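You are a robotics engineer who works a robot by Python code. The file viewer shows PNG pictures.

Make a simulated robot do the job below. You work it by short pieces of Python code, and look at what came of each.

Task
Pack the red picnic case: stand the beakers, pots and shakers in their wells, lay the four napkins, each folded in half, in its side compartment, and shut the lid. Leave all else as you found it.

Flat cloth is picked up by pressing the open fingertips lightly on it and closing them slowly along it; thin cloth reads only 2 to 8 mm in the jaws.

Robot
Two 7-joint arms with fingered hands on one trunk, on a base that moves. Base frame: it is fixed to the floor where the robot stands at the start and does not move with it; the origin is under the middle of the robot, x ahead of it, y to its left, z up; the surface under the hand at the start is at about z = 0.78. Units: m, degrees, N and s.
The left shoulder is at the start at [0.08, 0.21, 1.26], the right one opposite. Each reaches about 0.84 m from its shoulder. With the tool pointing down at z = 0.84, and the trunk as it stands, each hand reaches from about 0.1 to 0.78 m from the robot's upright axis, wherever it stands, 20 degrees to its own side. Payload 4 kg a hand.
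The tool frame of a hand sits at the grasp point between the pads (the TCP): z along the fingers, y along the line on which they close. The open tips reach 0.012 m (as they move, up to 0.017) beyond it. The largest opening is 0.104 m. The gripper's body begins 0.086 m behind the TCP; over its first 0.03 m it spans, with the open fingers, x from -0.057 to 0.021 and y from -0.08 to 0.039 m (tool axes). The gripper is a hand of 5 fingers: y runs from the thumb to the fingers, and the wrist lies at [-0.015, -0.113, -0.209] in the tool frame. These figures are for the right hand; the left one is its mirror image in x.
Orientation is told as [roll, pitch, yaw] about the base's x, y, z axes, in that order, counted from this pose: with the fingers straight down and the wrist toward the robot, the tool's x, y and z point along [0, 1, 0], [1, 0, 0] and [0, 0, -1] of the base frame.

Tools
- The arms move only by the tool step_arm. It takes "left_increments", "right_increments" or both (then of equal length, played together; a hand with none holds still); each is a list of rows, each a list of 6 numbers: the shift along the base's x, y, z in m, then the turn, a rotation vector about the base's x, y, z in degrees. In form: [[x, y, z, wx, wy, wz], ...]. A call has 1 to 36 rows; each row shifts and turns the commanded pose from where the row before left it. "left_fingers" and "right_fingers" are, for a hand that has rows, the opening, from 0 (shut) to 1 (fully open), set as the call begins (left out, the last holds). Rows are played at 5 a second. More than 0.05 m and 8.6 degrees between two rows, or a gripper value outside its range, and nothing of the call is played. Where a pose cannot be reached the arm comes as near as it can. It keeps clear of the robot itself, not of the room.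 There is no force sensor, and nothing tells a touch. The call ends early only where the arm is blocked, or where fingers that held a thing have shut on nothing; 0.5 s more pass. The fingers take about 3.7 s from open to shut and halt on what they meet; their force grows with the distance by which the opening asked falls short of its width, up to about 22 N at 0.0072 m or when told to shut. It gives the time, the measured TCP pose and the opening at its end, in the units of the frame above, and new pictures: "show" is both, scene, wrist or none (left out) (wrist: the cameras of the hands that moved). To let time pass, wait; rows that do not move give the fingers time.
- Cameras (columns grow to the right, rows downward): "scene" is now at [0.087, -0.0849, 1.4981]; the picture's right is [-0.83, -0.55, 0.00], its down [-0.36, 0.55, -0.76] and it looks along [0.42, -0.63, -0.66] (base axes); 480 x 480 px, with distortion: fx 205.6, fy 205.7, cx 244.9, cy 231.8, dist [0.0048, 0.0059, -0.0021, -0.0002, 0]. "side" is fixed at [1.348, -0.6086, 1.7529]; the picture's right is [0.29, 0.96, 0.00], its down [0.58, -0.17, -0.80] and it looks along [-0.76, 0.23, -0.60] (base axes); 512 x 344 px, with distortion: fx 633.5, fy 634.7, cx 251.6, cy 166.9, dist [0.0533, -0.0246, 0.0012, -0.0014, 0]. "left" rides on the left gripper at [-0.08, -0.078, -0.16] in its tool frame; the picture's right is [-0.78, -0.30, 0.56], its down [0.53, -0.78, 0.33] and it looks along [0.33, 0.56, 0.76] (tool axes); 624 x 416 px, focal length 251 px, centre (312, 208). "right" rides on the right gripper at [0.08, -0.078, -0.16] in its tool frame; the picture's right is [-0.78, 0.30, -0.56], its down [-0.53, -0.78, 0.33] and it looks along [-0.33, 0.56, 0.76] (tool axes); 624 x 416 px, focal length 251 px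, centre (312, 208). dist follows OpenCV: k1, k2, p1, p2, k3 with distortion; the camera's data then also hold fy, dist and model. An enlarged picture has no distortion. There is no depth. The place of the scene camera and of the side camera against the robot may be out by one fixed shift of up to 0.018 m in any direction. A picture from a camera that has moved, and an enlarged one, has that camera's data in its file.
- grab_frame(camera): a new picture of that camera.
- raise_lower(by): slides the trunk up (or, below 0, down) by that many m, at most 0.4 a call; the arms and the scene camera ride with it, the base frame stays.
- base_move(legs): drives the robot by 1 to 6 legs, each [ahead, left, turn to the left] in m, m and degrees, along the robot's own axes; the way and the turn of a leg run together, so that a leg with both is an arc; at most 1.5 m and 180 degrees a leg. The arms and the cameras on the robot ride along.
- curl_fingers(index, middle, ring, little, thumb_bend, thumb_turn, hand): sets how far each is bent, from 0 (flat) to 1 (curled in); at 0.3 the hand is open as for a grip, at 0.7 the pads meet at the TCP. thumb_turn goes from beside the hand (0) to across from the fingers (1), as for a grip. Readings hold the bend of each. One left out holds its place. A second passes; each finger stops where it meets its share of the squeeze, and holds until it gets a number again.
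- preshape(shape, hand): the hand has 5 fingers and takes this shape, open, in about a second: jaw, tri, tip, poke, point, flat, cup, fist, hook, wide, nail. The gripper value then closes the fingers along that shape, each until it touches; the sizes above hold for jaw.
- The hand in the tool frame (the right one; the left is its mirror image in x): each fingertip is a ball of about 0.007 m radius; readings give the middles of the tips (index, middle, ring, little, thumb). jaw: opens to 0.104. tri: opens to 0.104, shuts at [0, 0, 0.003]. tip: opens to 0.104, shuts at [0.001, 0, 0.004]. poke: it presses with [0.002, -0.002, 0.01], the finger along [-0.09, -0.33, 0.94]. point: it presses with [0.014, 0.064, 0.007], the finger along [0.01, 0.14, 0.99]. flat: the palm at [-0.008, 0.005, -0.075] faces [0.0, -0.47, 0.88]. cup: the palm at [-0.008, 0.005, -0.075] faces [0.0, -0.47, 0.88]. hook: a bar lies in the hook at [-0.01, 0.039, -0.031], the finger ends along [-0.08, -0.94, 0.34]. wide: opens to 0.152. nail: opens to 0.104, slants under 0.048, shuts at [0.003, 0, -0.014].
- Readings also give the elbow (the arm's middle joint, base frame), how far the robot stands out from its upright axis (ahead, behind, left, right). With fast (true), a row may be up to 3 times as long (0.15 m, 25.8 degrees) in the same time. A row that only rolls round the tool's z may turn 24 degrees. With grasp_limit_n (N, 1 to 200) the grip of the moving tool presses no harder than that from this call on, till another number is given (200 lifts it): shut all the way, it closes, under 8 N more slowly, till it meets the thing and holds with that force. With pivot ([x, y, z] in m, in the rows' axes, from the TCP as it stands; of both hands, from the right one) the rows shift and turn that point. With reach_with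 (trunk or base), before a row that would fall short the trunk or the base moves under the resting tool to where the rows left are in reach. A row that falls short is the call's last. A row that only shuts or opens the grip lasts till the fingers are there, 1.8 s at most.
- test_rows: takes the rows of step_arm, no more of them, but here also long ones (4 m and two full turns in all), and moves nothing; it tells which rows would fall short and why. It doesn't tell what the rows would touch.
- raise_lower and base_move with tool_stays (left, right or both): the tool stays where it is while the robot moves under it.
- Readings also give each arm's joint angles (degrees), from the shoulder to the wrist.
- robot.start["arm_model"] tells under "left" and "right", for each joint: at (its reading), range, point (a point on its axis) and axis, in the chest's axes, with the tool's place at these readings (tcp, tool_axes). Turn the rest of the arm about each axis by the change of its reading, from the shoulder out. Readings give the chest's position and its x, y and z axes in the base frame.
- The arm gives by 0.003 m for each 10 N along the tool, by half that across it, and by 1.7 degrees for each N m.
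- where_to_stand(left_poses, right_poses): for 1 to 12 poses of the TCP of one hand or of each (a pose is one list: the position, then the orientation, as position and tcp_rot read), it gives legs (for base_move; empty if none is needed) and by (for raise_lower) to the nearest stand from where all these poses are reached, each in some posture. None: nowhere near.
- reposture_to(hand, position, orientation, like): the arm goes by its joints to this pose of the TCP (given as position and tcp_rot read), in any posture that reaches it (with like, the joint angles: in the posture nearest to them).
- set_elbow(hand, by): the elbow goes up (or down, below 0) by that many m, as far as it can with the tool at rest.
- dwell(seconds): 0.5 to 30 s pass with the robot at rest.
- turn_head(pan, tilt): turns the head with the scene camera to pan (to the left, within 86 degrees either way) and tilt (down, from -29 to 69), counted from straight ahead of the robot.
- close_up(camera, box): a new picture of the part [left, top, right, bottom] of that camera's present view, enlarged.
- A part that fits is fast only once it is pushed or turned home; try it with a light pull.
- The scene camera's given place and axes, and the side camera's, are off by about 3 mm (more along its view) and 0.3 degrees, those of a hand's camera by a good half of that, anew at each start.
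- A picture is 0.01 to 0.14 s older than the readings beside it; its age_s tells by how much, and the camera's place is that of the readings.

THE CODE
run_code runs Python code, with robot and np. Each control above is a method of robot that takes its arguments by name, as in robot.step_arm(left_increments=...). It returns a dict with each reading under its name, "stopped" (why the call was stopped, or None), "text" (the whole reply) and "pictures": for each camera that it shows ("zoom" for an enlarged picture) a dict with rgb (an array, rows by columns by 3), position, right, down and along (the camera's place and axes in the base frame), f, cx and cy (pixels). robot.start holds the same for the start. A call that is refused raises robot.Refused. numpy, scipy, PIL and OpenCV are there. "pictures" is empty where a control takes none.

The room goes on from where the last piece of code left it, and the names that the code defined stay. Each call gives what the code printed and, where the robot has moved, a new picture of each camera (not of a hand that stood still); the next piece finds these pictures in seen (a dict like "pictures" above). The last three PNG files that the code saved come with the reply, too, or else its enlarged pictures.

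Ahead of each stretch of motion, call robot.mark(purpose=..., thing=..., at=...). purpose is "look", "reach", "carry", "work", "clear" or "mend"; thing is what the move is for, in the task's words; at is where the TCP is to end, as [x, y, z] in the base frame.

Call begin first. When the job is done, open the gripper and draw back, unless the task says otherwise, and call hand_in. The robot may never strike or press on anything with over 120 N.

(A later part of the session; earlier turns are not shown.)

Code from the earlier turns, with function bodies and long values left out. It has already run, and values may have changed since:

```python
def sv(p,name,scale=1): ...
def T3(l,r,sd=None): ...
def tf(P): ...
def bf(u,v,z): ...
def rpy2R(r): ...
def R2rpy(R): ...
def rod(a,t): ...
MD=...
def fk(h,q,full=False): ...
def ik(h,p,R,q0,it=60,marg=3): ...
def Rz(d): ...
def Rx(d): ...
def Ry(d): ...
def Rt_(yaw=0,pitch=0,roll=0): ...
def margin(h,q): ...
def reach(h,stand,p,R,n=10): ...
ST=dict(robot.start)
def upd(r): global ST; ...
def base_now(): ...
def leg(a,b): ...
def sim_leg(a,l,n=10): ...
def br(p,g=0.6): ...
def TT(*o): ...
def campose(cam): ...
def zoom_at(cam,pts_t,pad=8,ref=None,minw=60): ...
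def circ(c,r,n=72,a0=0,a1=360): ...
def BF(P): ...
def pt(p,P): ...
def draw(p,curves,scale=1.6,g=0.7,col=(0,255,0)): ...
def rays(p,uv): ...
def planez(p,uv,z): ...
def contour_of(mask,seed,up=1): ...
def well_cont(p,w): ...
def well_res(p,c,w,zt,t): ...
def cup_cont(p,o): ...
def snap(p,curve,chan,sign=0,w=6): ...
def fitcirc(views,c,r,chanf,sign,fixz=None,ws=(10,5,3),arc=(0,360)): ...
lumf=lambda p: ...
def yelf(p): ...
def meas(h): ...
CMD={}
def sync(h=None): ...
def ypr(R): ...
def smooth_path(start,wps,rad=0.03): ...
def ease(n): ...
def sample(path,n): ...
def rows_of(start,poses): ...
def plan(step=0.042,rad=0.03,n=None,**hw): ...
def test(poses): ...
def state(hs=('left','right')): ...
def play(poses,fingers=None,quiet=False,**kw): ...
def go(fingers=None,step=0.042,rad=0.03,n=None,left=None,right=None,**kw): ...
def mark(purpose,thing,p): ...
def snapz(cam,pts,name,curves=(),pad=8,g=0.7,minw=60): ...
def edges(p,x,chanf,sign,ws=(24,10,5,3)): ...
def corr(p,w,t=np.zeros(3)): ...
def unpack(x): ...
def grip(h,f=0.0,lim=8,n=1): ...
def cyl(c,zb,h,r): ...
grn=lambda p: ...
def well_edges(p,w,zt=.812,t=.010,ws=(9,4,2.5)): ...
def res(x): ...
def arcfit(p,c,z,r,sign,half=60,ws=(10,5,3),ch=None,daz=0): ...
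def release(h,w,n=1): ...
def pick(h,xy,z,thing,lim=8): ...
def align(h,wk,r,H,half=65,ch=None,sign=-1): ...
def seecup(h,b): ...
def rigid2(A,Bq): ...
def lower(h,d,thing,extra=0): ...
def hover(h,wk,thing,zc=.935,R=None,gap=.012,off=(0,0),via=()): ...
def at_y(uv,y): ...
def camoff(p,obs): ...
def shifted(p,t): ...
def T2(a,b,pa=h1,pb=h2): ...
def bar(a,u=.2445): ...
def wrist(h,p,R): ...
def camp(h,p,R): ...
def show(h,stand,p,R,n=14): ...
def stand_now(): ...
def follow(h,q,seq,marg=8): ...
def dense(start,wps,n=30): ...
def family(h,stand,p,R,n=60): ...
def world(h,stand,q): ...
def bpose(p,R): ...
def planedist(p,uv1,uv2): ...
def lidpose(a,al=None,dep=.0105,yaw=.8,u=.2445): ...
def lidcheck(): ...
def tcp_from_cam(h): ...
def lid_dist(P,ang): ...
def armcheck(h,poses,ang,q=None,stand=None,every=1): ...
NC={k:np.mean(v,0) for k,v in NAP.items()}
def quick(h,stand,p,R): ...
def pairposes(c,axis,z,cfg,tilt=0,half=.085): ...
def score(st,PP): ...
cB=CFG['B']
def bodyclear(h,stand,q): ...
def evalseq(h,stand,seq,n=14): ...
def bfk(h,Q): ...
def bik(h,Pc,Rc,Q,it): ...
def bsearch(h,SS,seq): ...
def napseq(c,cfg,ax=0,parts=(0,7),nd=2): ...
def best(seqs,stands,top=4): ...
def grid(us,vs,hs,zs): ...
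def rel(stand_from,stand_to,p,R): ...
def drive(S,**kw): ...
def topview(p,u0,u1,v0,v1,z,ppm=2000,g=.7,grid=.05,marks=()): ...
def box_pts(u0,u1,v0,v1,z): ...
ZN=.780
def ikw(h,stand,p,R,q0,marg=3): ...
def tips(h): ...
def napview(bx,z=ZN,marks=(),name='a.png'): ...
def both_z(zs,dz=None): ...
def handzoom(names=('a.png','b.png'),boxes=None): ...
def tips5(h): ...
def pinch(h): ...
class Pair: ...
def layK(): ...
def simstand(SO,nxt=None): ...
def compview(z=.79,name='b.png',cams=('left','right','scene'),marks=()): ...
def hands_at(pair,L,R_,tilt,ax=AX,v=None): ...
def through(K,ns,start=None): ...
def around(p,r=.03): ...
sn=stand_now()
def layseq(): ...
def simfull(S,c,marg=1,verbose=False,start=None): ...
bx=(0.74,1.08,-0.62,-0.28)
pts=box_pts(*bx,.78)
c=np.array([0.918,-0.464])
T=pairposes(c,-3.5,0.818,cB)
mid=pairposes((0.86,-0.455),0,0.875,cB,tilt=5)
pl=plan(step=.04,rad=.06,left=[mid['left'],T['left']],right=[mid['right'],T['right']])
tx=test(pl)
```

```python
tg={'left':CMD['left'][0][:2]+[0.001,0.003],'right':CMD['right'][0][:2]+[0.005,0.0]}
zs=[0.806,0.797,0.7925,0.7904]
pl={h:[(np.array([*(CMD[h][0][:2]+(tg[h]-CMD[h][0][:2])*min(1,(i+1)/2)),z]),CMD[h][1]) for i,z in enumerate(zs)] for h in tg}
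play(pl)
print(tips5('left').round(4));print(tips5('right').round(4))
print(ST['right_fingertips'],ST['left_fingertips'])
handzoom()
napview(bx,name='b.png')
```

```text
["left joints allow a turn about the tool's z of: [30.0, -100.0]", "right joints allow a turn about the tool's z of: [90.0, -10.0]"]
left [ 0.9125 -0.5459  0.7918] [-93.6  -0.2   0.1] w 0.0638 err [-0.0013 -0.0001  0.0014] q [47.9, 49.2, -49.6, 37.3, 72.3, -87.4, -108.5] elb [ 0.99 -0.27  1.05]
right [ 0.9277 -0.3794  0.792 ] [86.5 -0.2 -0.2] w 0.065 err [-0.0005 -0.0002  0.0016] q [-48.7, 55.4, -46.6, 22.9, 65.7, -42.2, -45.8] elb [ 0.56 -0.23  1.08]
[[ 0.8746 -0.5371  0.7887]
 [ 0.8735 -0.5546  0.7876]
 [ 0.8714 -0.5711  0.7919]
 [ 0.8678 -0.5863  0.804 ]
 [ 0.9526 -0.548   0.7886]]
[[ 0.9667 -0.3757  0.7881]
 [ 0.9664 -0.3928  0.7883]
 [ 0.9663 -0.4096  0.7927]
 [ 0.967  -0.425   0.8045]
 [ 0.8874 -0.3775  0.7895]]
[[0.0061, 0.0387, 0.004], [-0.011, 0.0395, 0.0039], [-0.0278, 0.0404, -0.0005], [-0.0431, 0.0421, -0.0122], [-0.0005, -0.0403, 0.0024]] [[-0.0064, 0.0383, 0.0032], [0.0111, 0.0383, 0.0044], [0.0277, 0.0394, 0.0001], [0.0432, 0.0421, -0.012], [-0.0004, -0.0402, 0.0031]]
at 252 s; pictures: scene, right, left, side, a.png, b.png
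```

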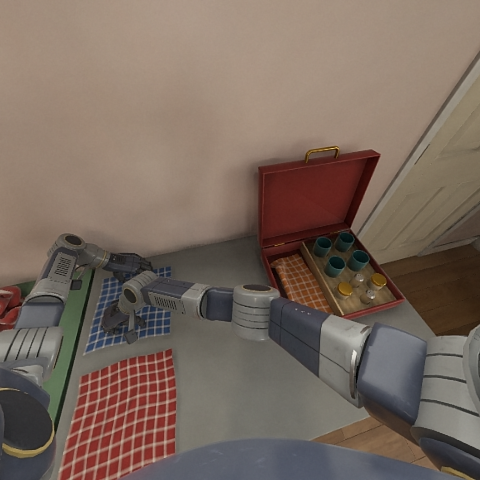

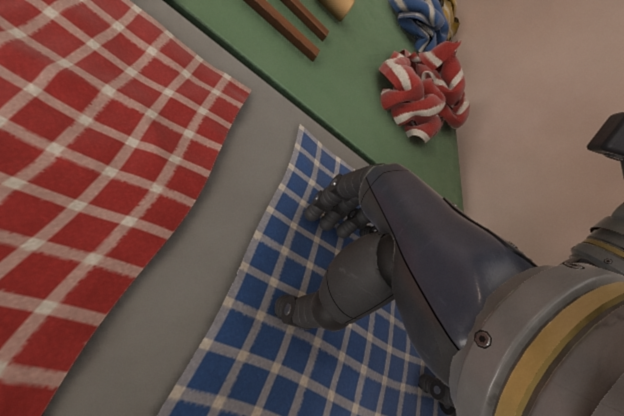

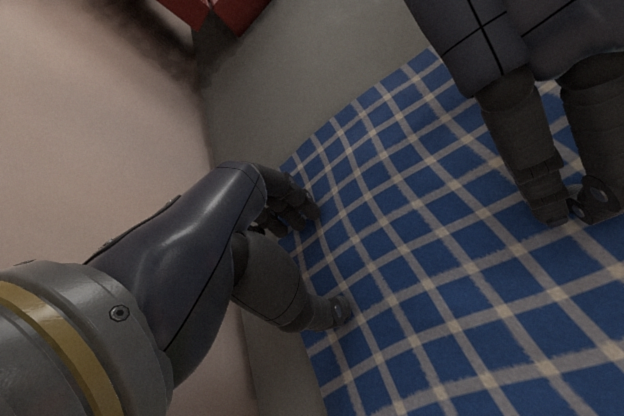

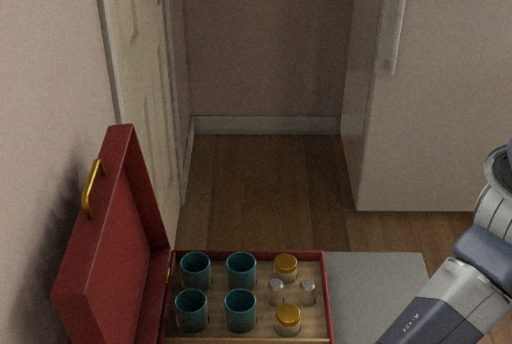

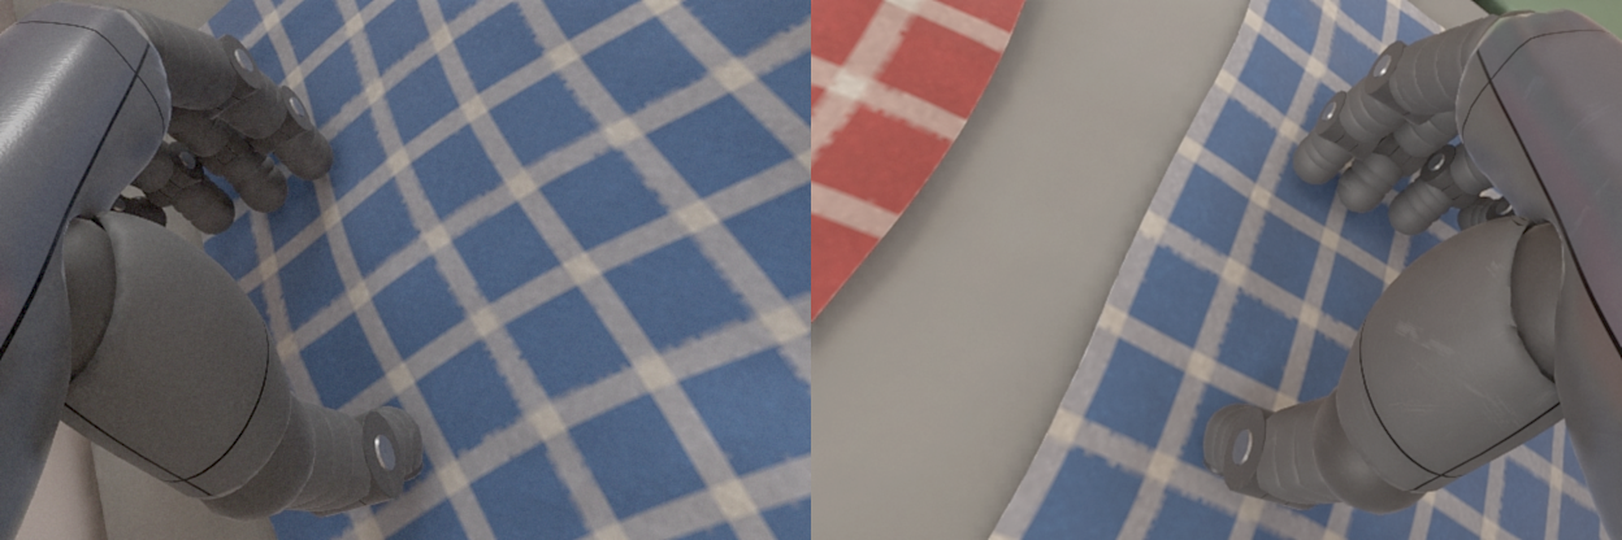

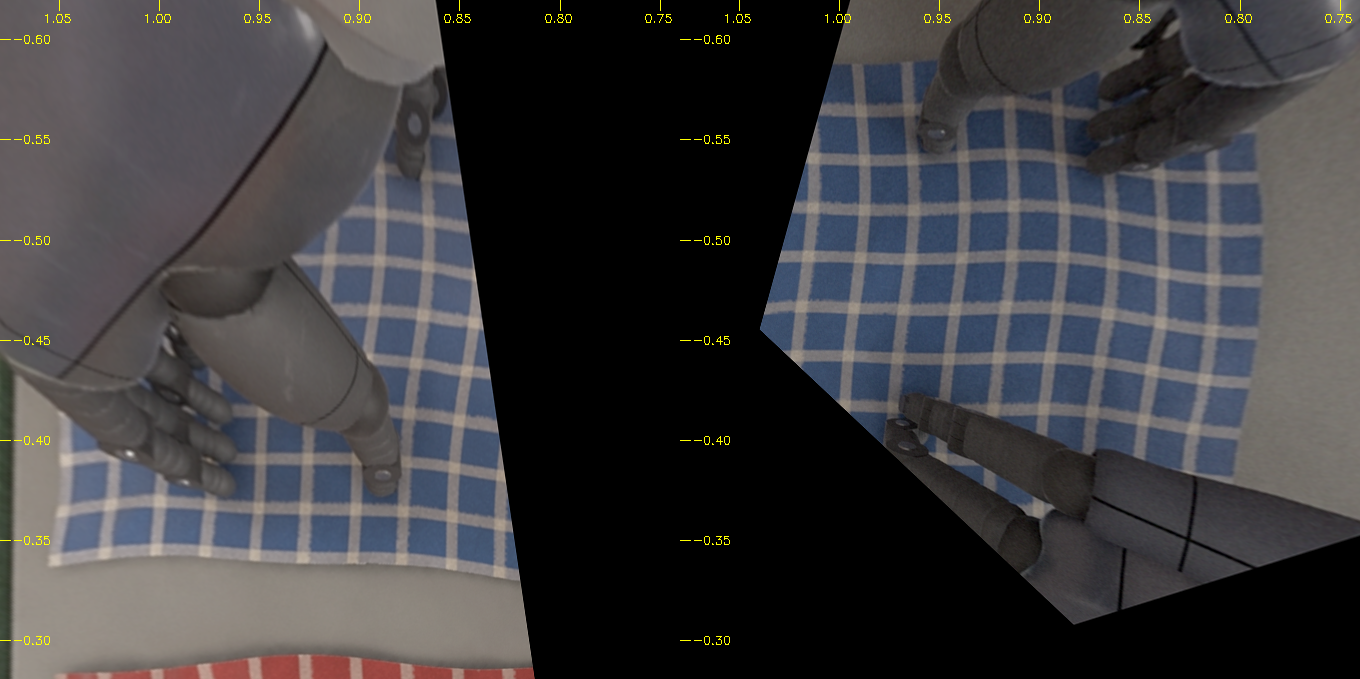

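```python
mark('work','blue napkin',(0.928,-0.379,0.79))
Mx=Rz(-3.5)
tl={'left':0.5,'right':-1.0}
play({h:[(CMD[h][0],Mx@Ry(tl[h])@Mx.T@CMD[h][1])]*5 for h in CMD},fingers={'left':0.036/0.104,'right':0.036/0.104},grasp_limit_n=6)
print(tips5('left').round(4));print(tips5('right').round(4))
handzoom()
napview(bx,name='b.png')
```

```text
["left joints allow a turn about the tool's z of: [30.0, -100.0]", "right joints allow a turn about the tool's z of: [90.0, -10.0]"]
left [ 0.9108 -0.546   0.7913] [-93.6  -0.6   0.1] w 0.0343 err [-0.003  -0.0001  0.0009] q [47.7, 49.2, -49.5, 36.8, 72.6, -87.4, -108.9] elb [ 0.98 -0.27  1.05]
right [ 0.9265 -0.3793  0.7922] [86.4 -0.8  0. ] w 0.0435 err [-0.0017 -0.0002  0.0018] q [-48.1, 54.9, -46.3, 23.7, 65.8, -42.1, -46.1] elb [ 0.56 -0.23  1.08]
[[ 0.8883 -0.5388  0.789 ]
 [ 0.8867 -0.5561  0.788 ]
 [ 0.889  -0.572   0.7914]
 [ 0.8864 -0.5878  0.8041]
 [ 0.9295 -0.5466  0.7891]]
[[ 0.9528 -0.3746  0.7885]
 [ 0.9507 -0.3917  0.788 ]
 [ 0.9502 -0.4093  0.7927]
 [ 0.9504 -0.4237  0.8043]
 [ 0.8904 -0.3771  0.7892]]
at 254 s; pictures: scene, right, left, side, a.png, b.png
```

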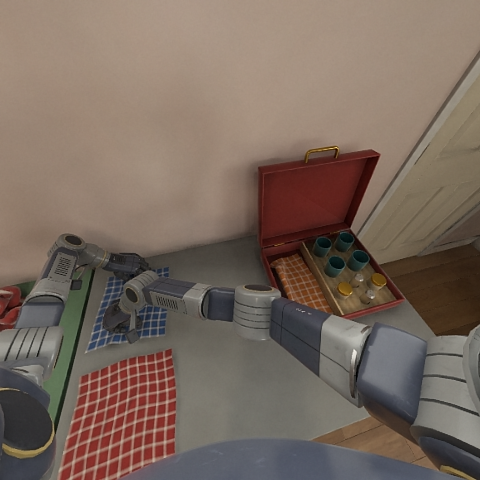

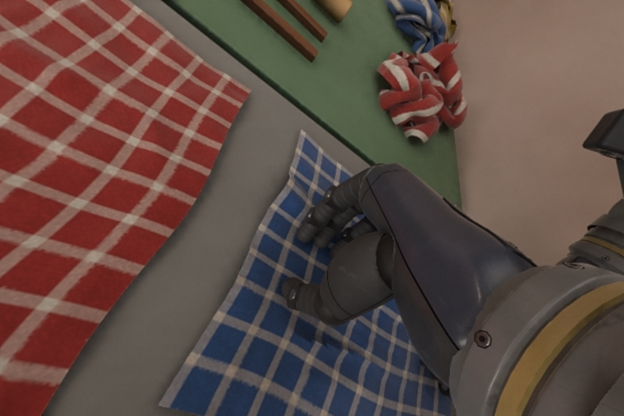

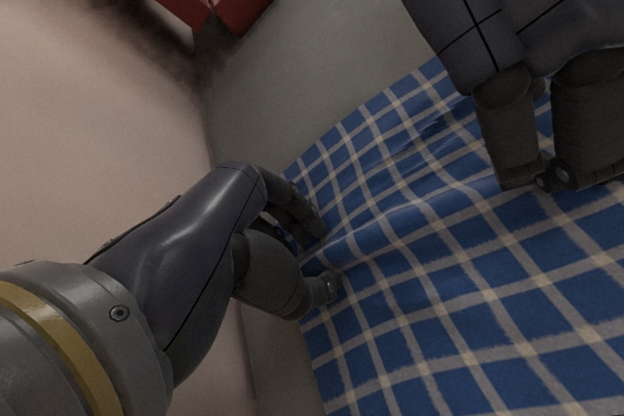

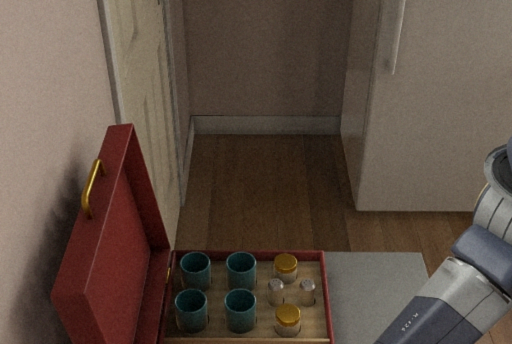

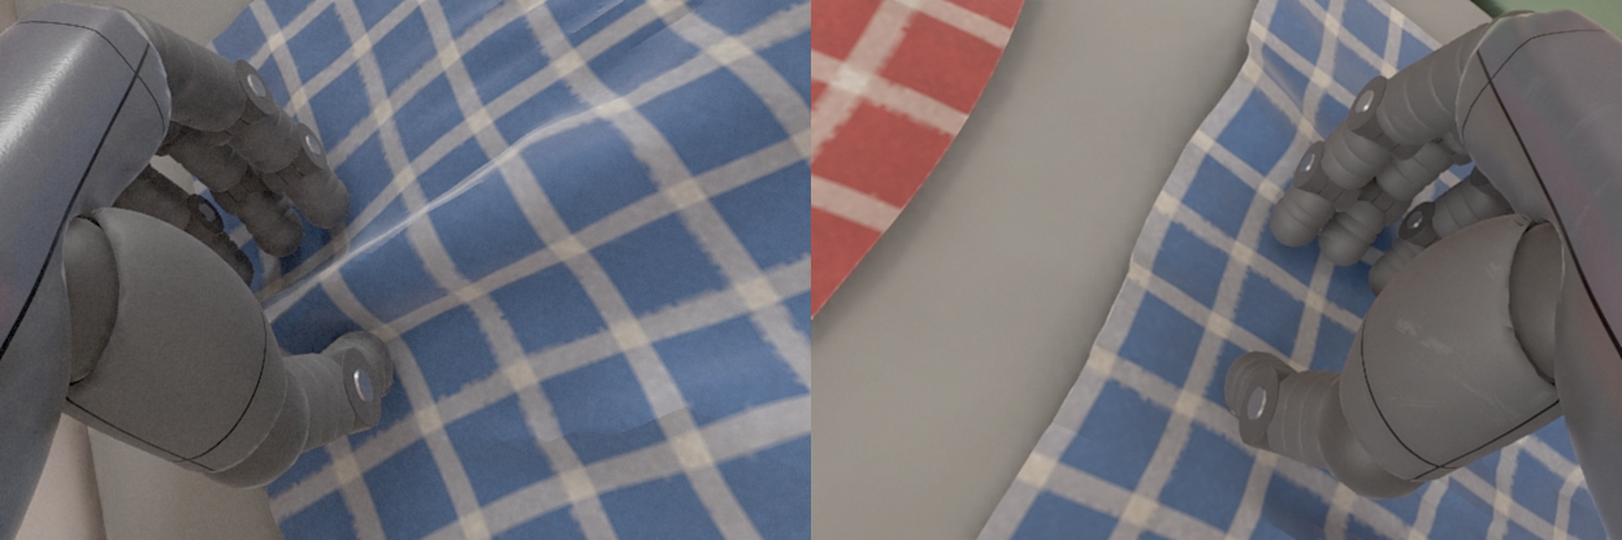

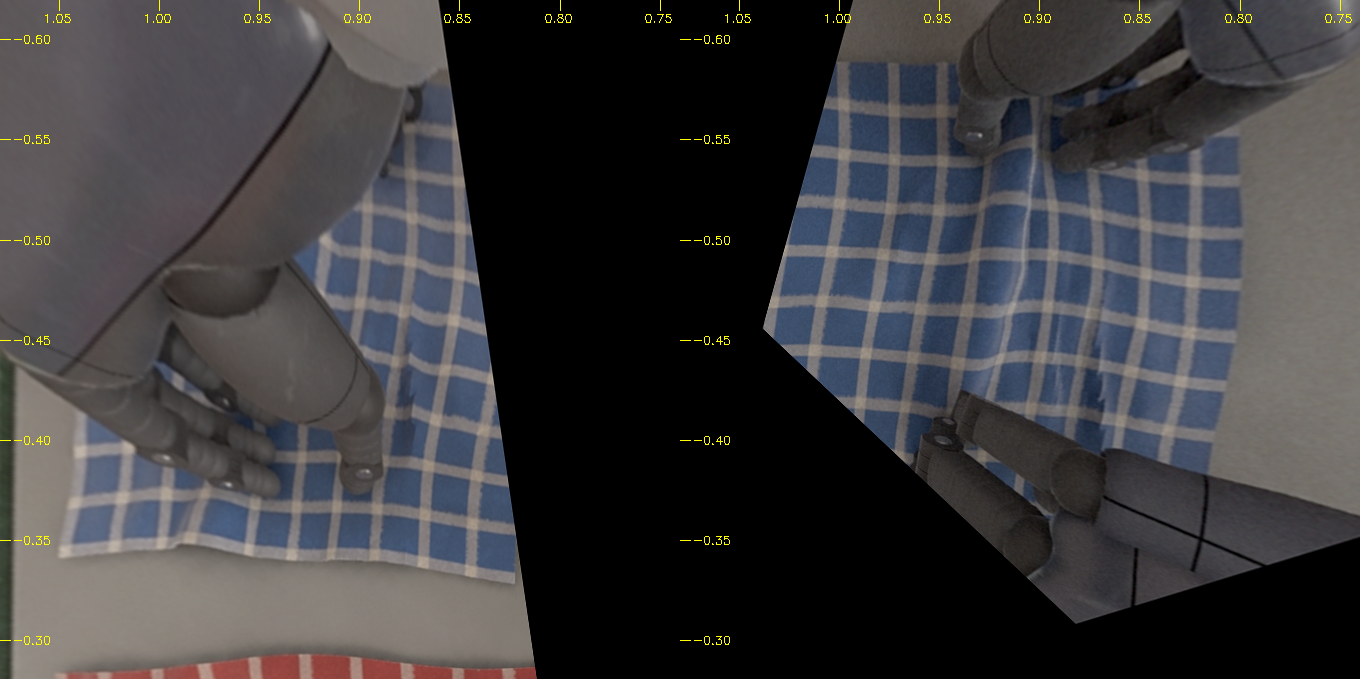

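```python
mark('mend','blue napkin',(0.938,-0.379,0.79))
pR,RR=CMD['right'];Rn=Mx@Ry(0.7)@Mx.T@RR
rows={'left':[CMD['left']]*5,'right':[(pR+[0,0,0.005],Rn),(pR+[0.004,0,0.008],Rn),(pR+[0.008,0,0.009],Rn),(pR+[0.008,0,0.009],Rn),(pR+[0.008,0,0.009],Rn)]}
play({h:rows[h][:1] for h in rows},quiet=True)
play({h:rows[h][1:] for h in rows},fingers={'left':0,'right':0.068/0.104},grasp_limit_n=6)
print(tips5('left').round(4));print(tips5('right').round(4))
handzoom()
napview(bx,name='b.png',marks=[pinch('right')])
```

```text
["left joints allow a turn about the tool's z of: [30.0, -100.0]", "right joints allow a turn about the tool's z of: [90.0, -10.0]"]
["left joints allow a turn about the tool's z of: [30.0, -90.0]", "right joints allow a turn about the tool's z of: [80.0, -10.0]"]
left [ 0.9114 -0.5462  0.7917] [-93.6  -0.5   0.2] w 0.0195 err [-0.0024 -0.0004  0.0013] q [47.9, 49.2, -49.5, 37.2, 72.5, -87.5, -108.7] elb [ 0.99 -0.27  1.05]
right [ 0.9349 -0.3789  0.7992] [86.4 -0.3  0.1] w 0.0655 err [-0.0013  0.0003 -0.0002] q [-49.8, 56.6, -46.0, 21.8, 65.8, -42.6, -45.4] elb [ 0.57 -0.23  1.08]
[[ 0.8956 -0.5384  0.7872]
 [ 0.8934 -0.5552  0.7887]
 [ 0.8963 -0.5736  0.7922]
 [ 0.8937 -0.5874  0.8045]
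 [ 0.9233 -0.5467  0.79  ]]
[[ 0.9762 -0.3751  0.7957]
 [ 0.9753 -0.3924  0.7955]
 [ 0.9741 -0.4085  0.7987]
 [ 0.9739 -0.4242  0.8121]
 [ 0.8927 -0.376   0.7962]]
at 257 s; pictures: scene, right, left, side, a.png, b.png
```

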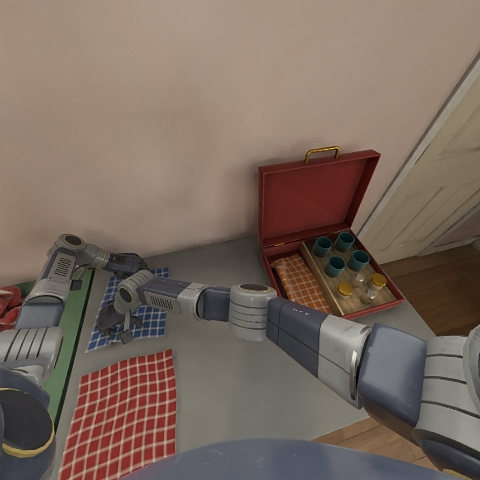

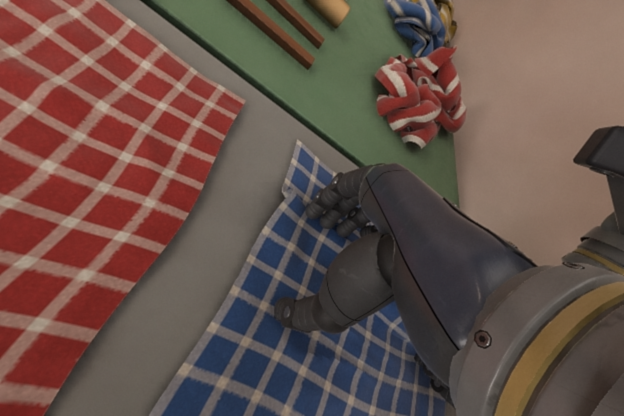

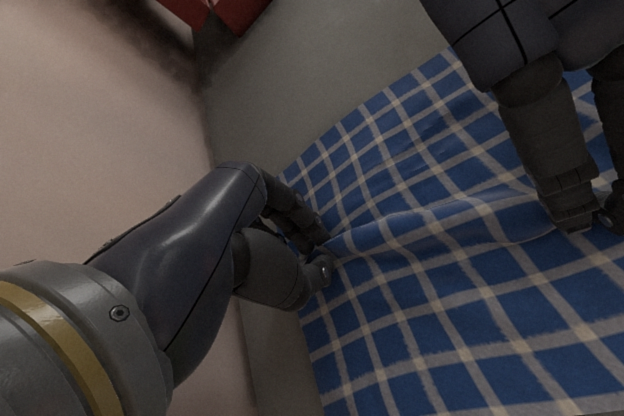

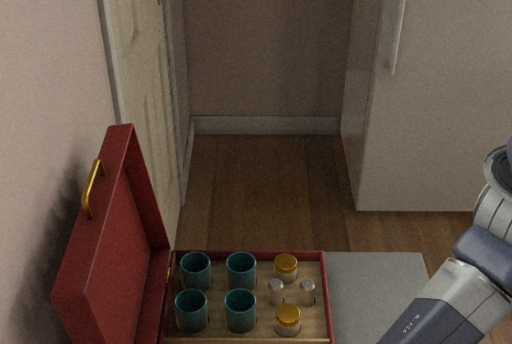

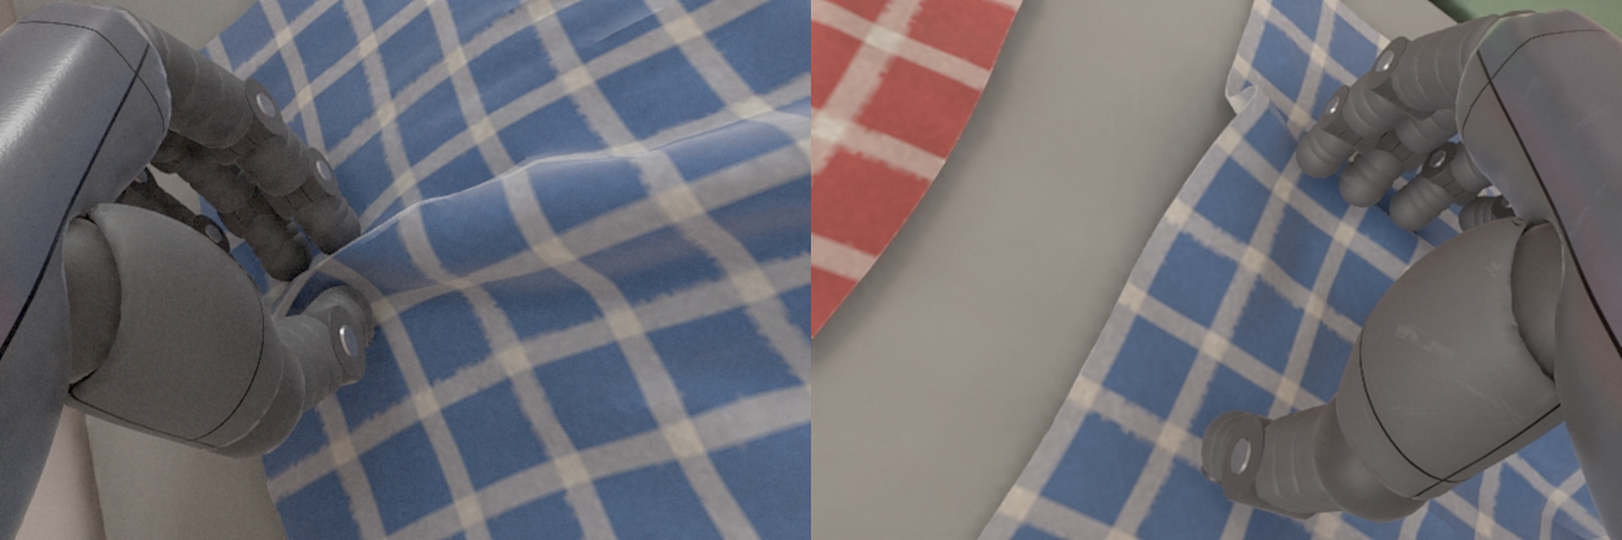

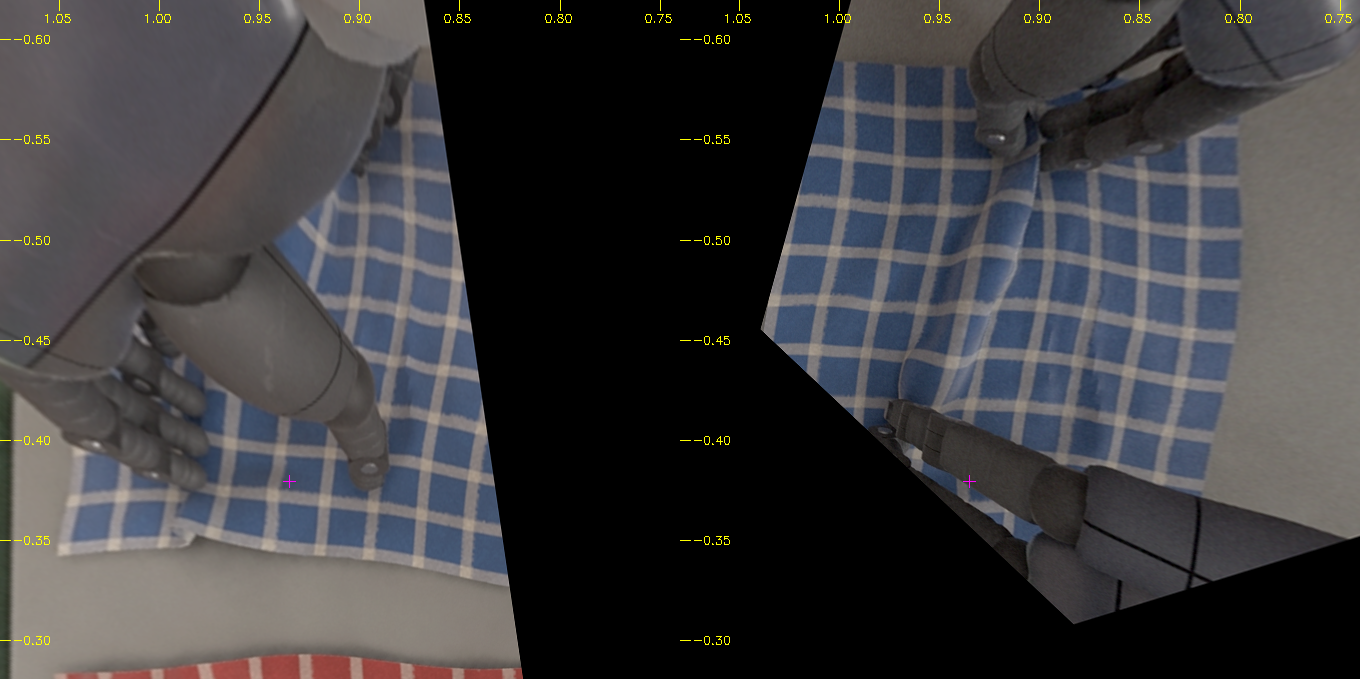

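```python
r=robot.grab_frame(camera='left');print(r.get('left_width'),r.get('left_fingertips'))
pts=box_pts(.87,1.03,-.47,-.33,.78)
A=br(zoom_at('right',pts),.6);B=br(zoom_at('left',box_pts(.87,1.03,-.58,-.38,.78)),.6)
sv(np.vstack([A,B]),'a.png',1.5)
zs_=zoom_at('scene',box_pts(*bx,.78));sv(topview(zs_,*bx,ZN),'b.png')
```

```text
None None
at 257 s; pictures: a.png, b.png
```

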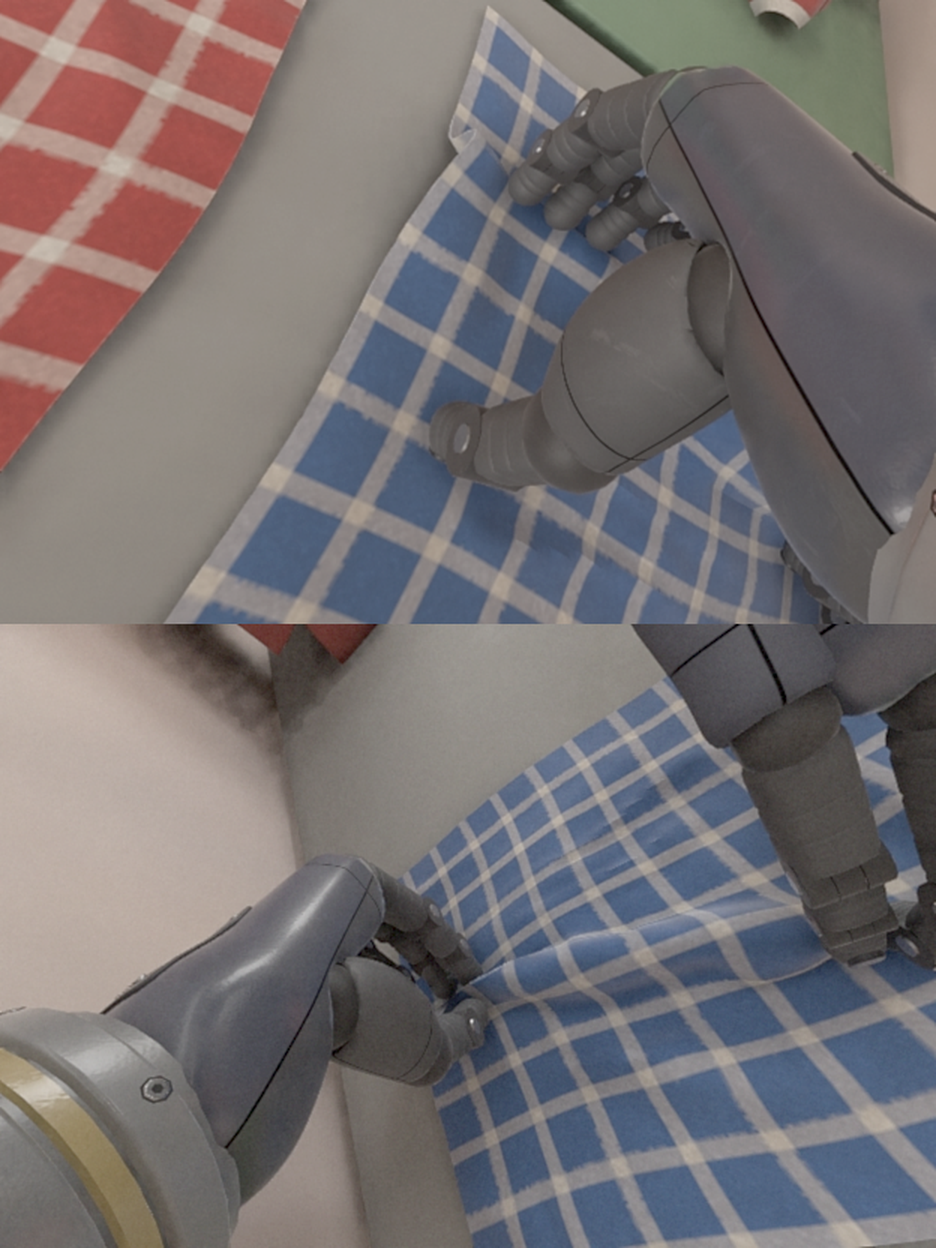

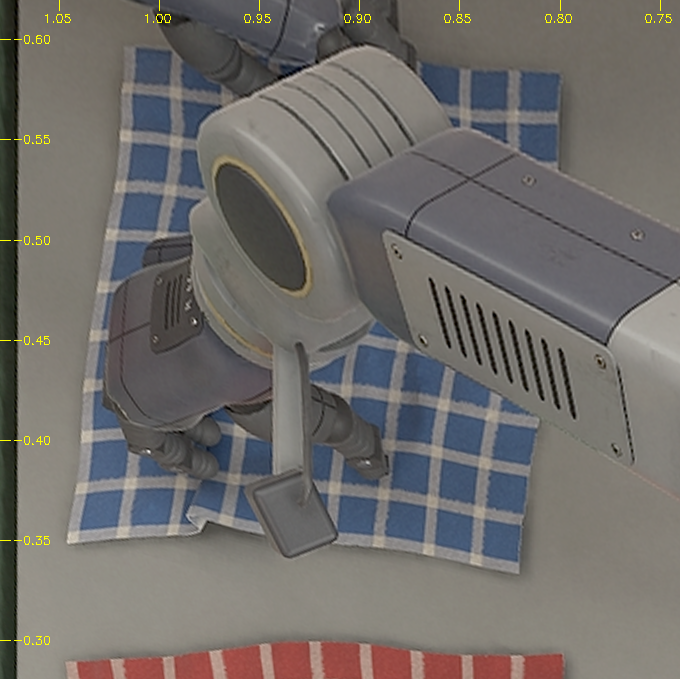

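```python
pR,RR=CMD['right']
play({'right':[(np.array([pR[0]+0.005,pR[1],0.797]),RR),(np.array([pR[0]+0.006,pR[1],0.793]),RR),(np.array([pR[0]+0.006,pR[1],0.7897]),RR)],'left':[CMD['left']]*3},fingers={'right':0.060/0.104,'left':0},grasp_limit_n=7.8)
print(tips5('left').round(4));print(tips5('right').round(4))
mark('work','blue napkin',(0.941,-0.379,0.79))
play({h:[CMD[h]]*5 for h in CMD},fingers={'right':0.034/0.104,'left':0})
print(tips5('left').round(4));print(tips5('right').round(4))
handzoom()
napview(bx,name='b.png',marks=[pinch('right')])
```

```text
["left joints allow a turn about the tool's z of: [30.0, -90.0]", "right joints allow a turn about the tool's z of: [0.0, 0.0]"]
right [ 0.9429 -0.3791  0.7919] [86.4 -0.4  0.1] w 0.0575 err [0.0007 0.     0.0022] q [-53.4, 58.7, -43.4, 14.4, 68.8, -40.6, -50.4] elb [ 0.59 -0.23  1.09]
left [ 0.9125 -0.5449  0.791 ] [-93.6  -0.4   0.1] w 0.011 err [-0.0013  0.0009  0.0006] q [48.0, 49.1, -49.6, 37.2, 72.4, -87.5, -108.7] elb [ 0.99 -0.27  1.05]
[[ 0.9051 -0.5395  0.7881]
 [ 0.9007 -0.5538  0.7889]
 [ 0.9038 -0.5733  0.7912]
 [ 0.9003 -0.5871  0.8026]
 [ 0.9178 -0.5454  0.791 ]]
[[ 0.9804 -0.3755  0.7885]
 [ 0.9779 -0.3923  0.7897]
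 [ 0.9791 -0.4093  0.7916]
 [ 0.9798 -0.4245  0.8041]
 [ 0.9069 -0.3761  0.7877]]
STOPPED: stopped in row 5 (right hand): the held thing left the tool; the commanded pose is now the measured one
["left joints allow a turn about the tool's z of: [30.0, -90.0]", "right joints allow a turn about the tool's z of: [0.0, 0.0]", 'stopped in row 5 (right hand): the held thing left the tool; the commanded pose is now the measured one']
left [ 0.9125 -0.5451  0.7912] [-93.7  -0.3   0.1] w 0.0107 err [-0.0013  0.0007  0.0008] q [48.1, 49.0, -49.6, 37.6, 72.3, -87.6, -108.5] elb [ 0.99 -0.27  1.05]
right [ 0.9444 -0.3793  0.7926] [86.4 -0.7  0.1] w 0.0325 err [ 0.0022 -0.0001  0.0029] q [-53.4, 58.7, -43.3, 14.6, 68.8, -40.6, -50.3] elb [ 0.59 -0.23  1.09]
[[ 0.9052 -0.5397  0.7883]
 [ 0.9013 -0.5542  0.7885]
 [ 0.9038 -0.5734  0.7914]
 [ 0.9003 -0.5873  0.8028]
 [ 0.9178 -0.5456  0.7912]]
[[ 0.9688 -0.3744  0.7893]
 [ 0.9672 -0.3916  0.7889]
 [ 0.9669 -0.4094  0.7927]
 [ 0.968  -0.4229  0.8042]
 [ 0.9185 -0.3776  0.7891]]
at 261 s; pictures: scene, right, left, side, a.png, b.png
```

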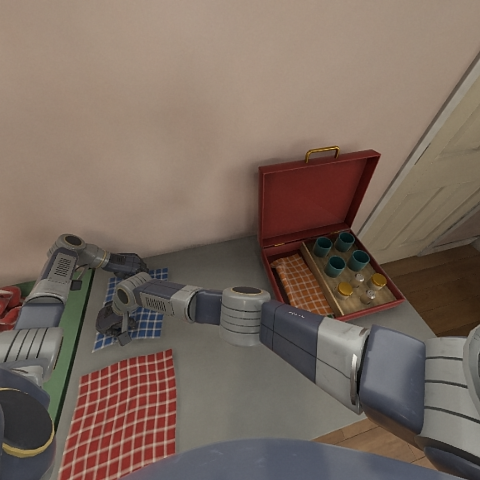

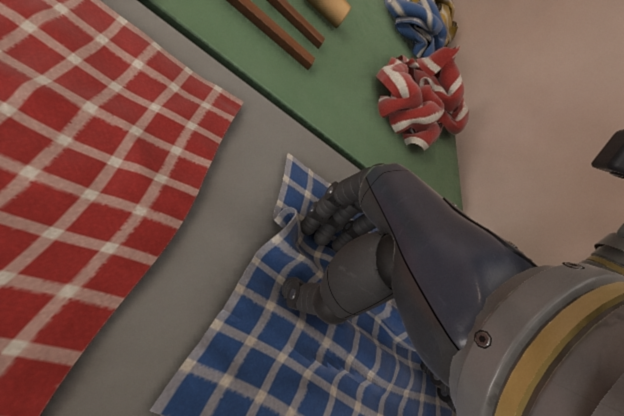

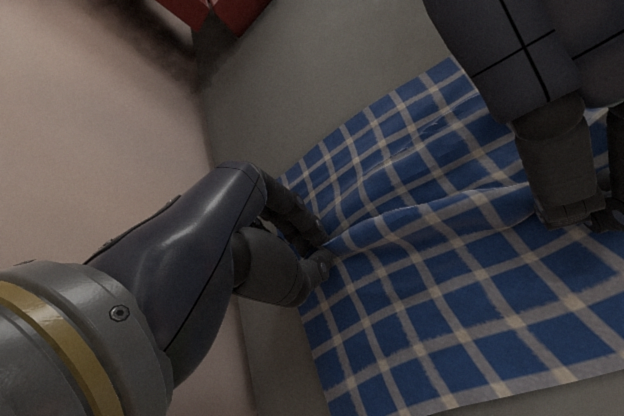

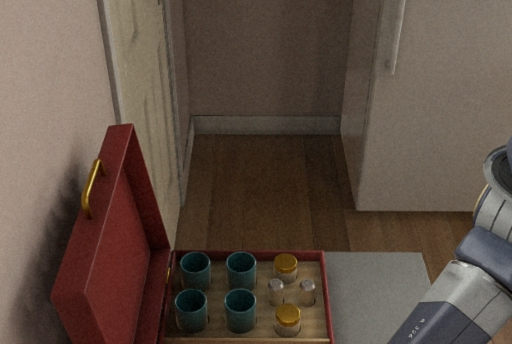

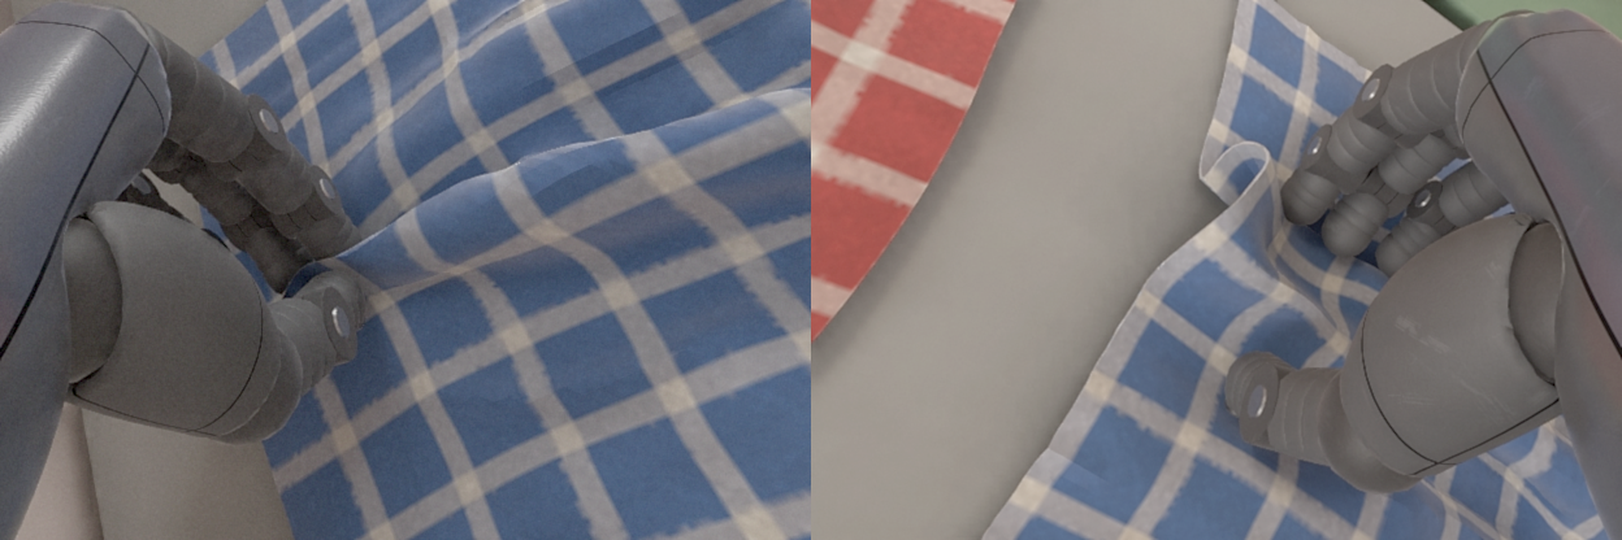

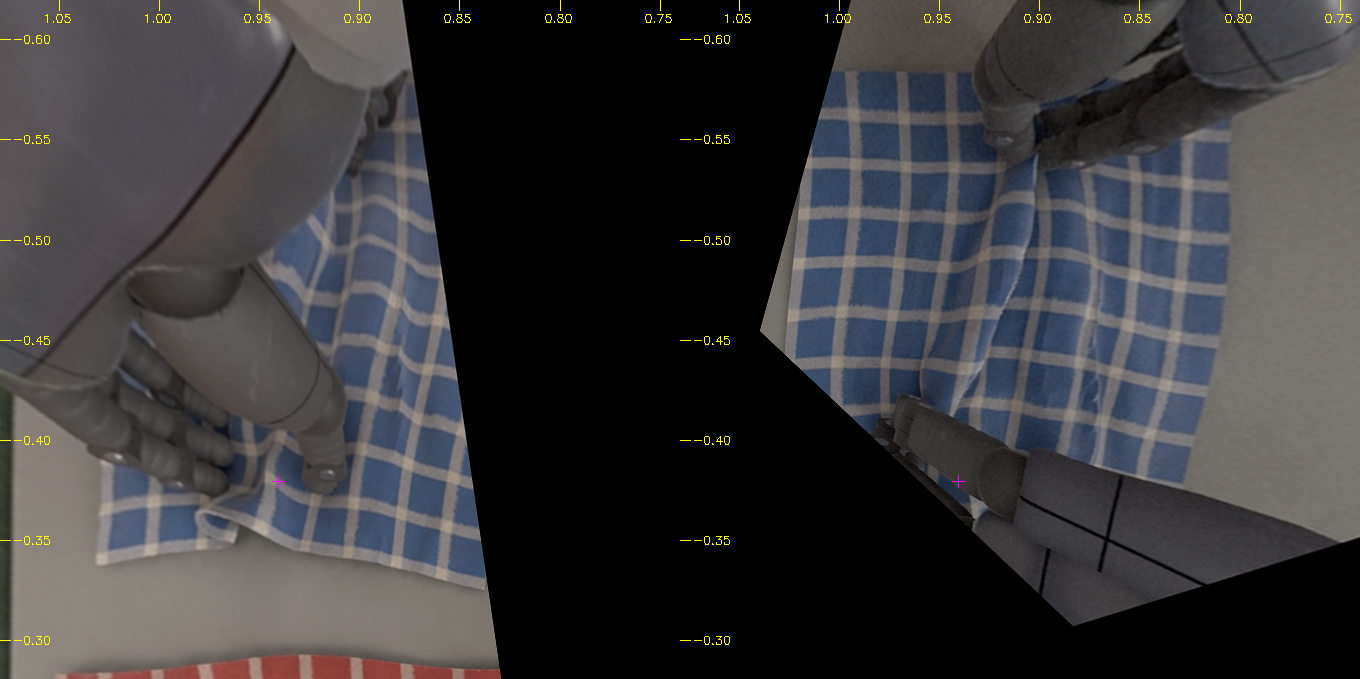

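```python
sync()
play({'right':[(CMD['right'][0]+[-0.001,0,-0.002],CMD['right'][1])]*3,'left':[(CMD['left'][0]+[0,0,-0.0005],CMD['left'][1])]*3},quiet=True)
r=play({h:[CMD[h]]*3 for h in CMD},fingers={'right':0,'left':0},grasp_limit_n=7.8)
if r['stopped']: sync()
print(tips5('left').round(4));print(tips5('right').round(4))
handzoom()
napview(bx,name='b.png',marks=[pinch('right')])
```

```text
["left joints allow a turn about the tool's z of: [30.0, -90.0]", "right joints allow a turn about the tool's z of: [0.0, 0.0]"]
["left joints allow a turn about the tool's z of: [30.0, -90.0]", "right joints allow a turn about the tool's z of: [0.0, 0.0]"]
left [ 0.9122 -0.5449  0.7911] [-93.6  -0.3   0.1] w 0.0105 err [-0.0004  0.0002  0.0004] q [48.1, 49.0, -49.6, 37.3, 72.3, -87.5, -108.7] elb [ 0.99 -0.27  1.05]
right [ 0.9418 -0.3796  0.7919] [86.4 -0.5  0.1] w 0.0005 err [-0.0016 -0.0004  0.0013] q [-53.2, 58.5, -43.4, 14.8, 68.7, -40.7, -50.3] elb [ 0.59 -0.23  1.09]
[[ 0.9048 -0.5395  0.7882]
 [ 0.9012 -0.5544  0.7875]
 [ 0.9035 -0.5732  0.7913]
 [ 0.9    -0.5871  0.8027]
 [ 0.9175 -0.5454  0.7911]]
[[ 0.941  -0.3737  0.7892]
 [ 0.942  -0.3903  0.7898]
 [ 0.94   -0.407   0.7912]
 [ 0.9412 -0.4222  0.804 ]
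 [ 0.927  -0.3788  0.7889]]
at 264 s; pictures: scene, right, side, a.png, b.png
```

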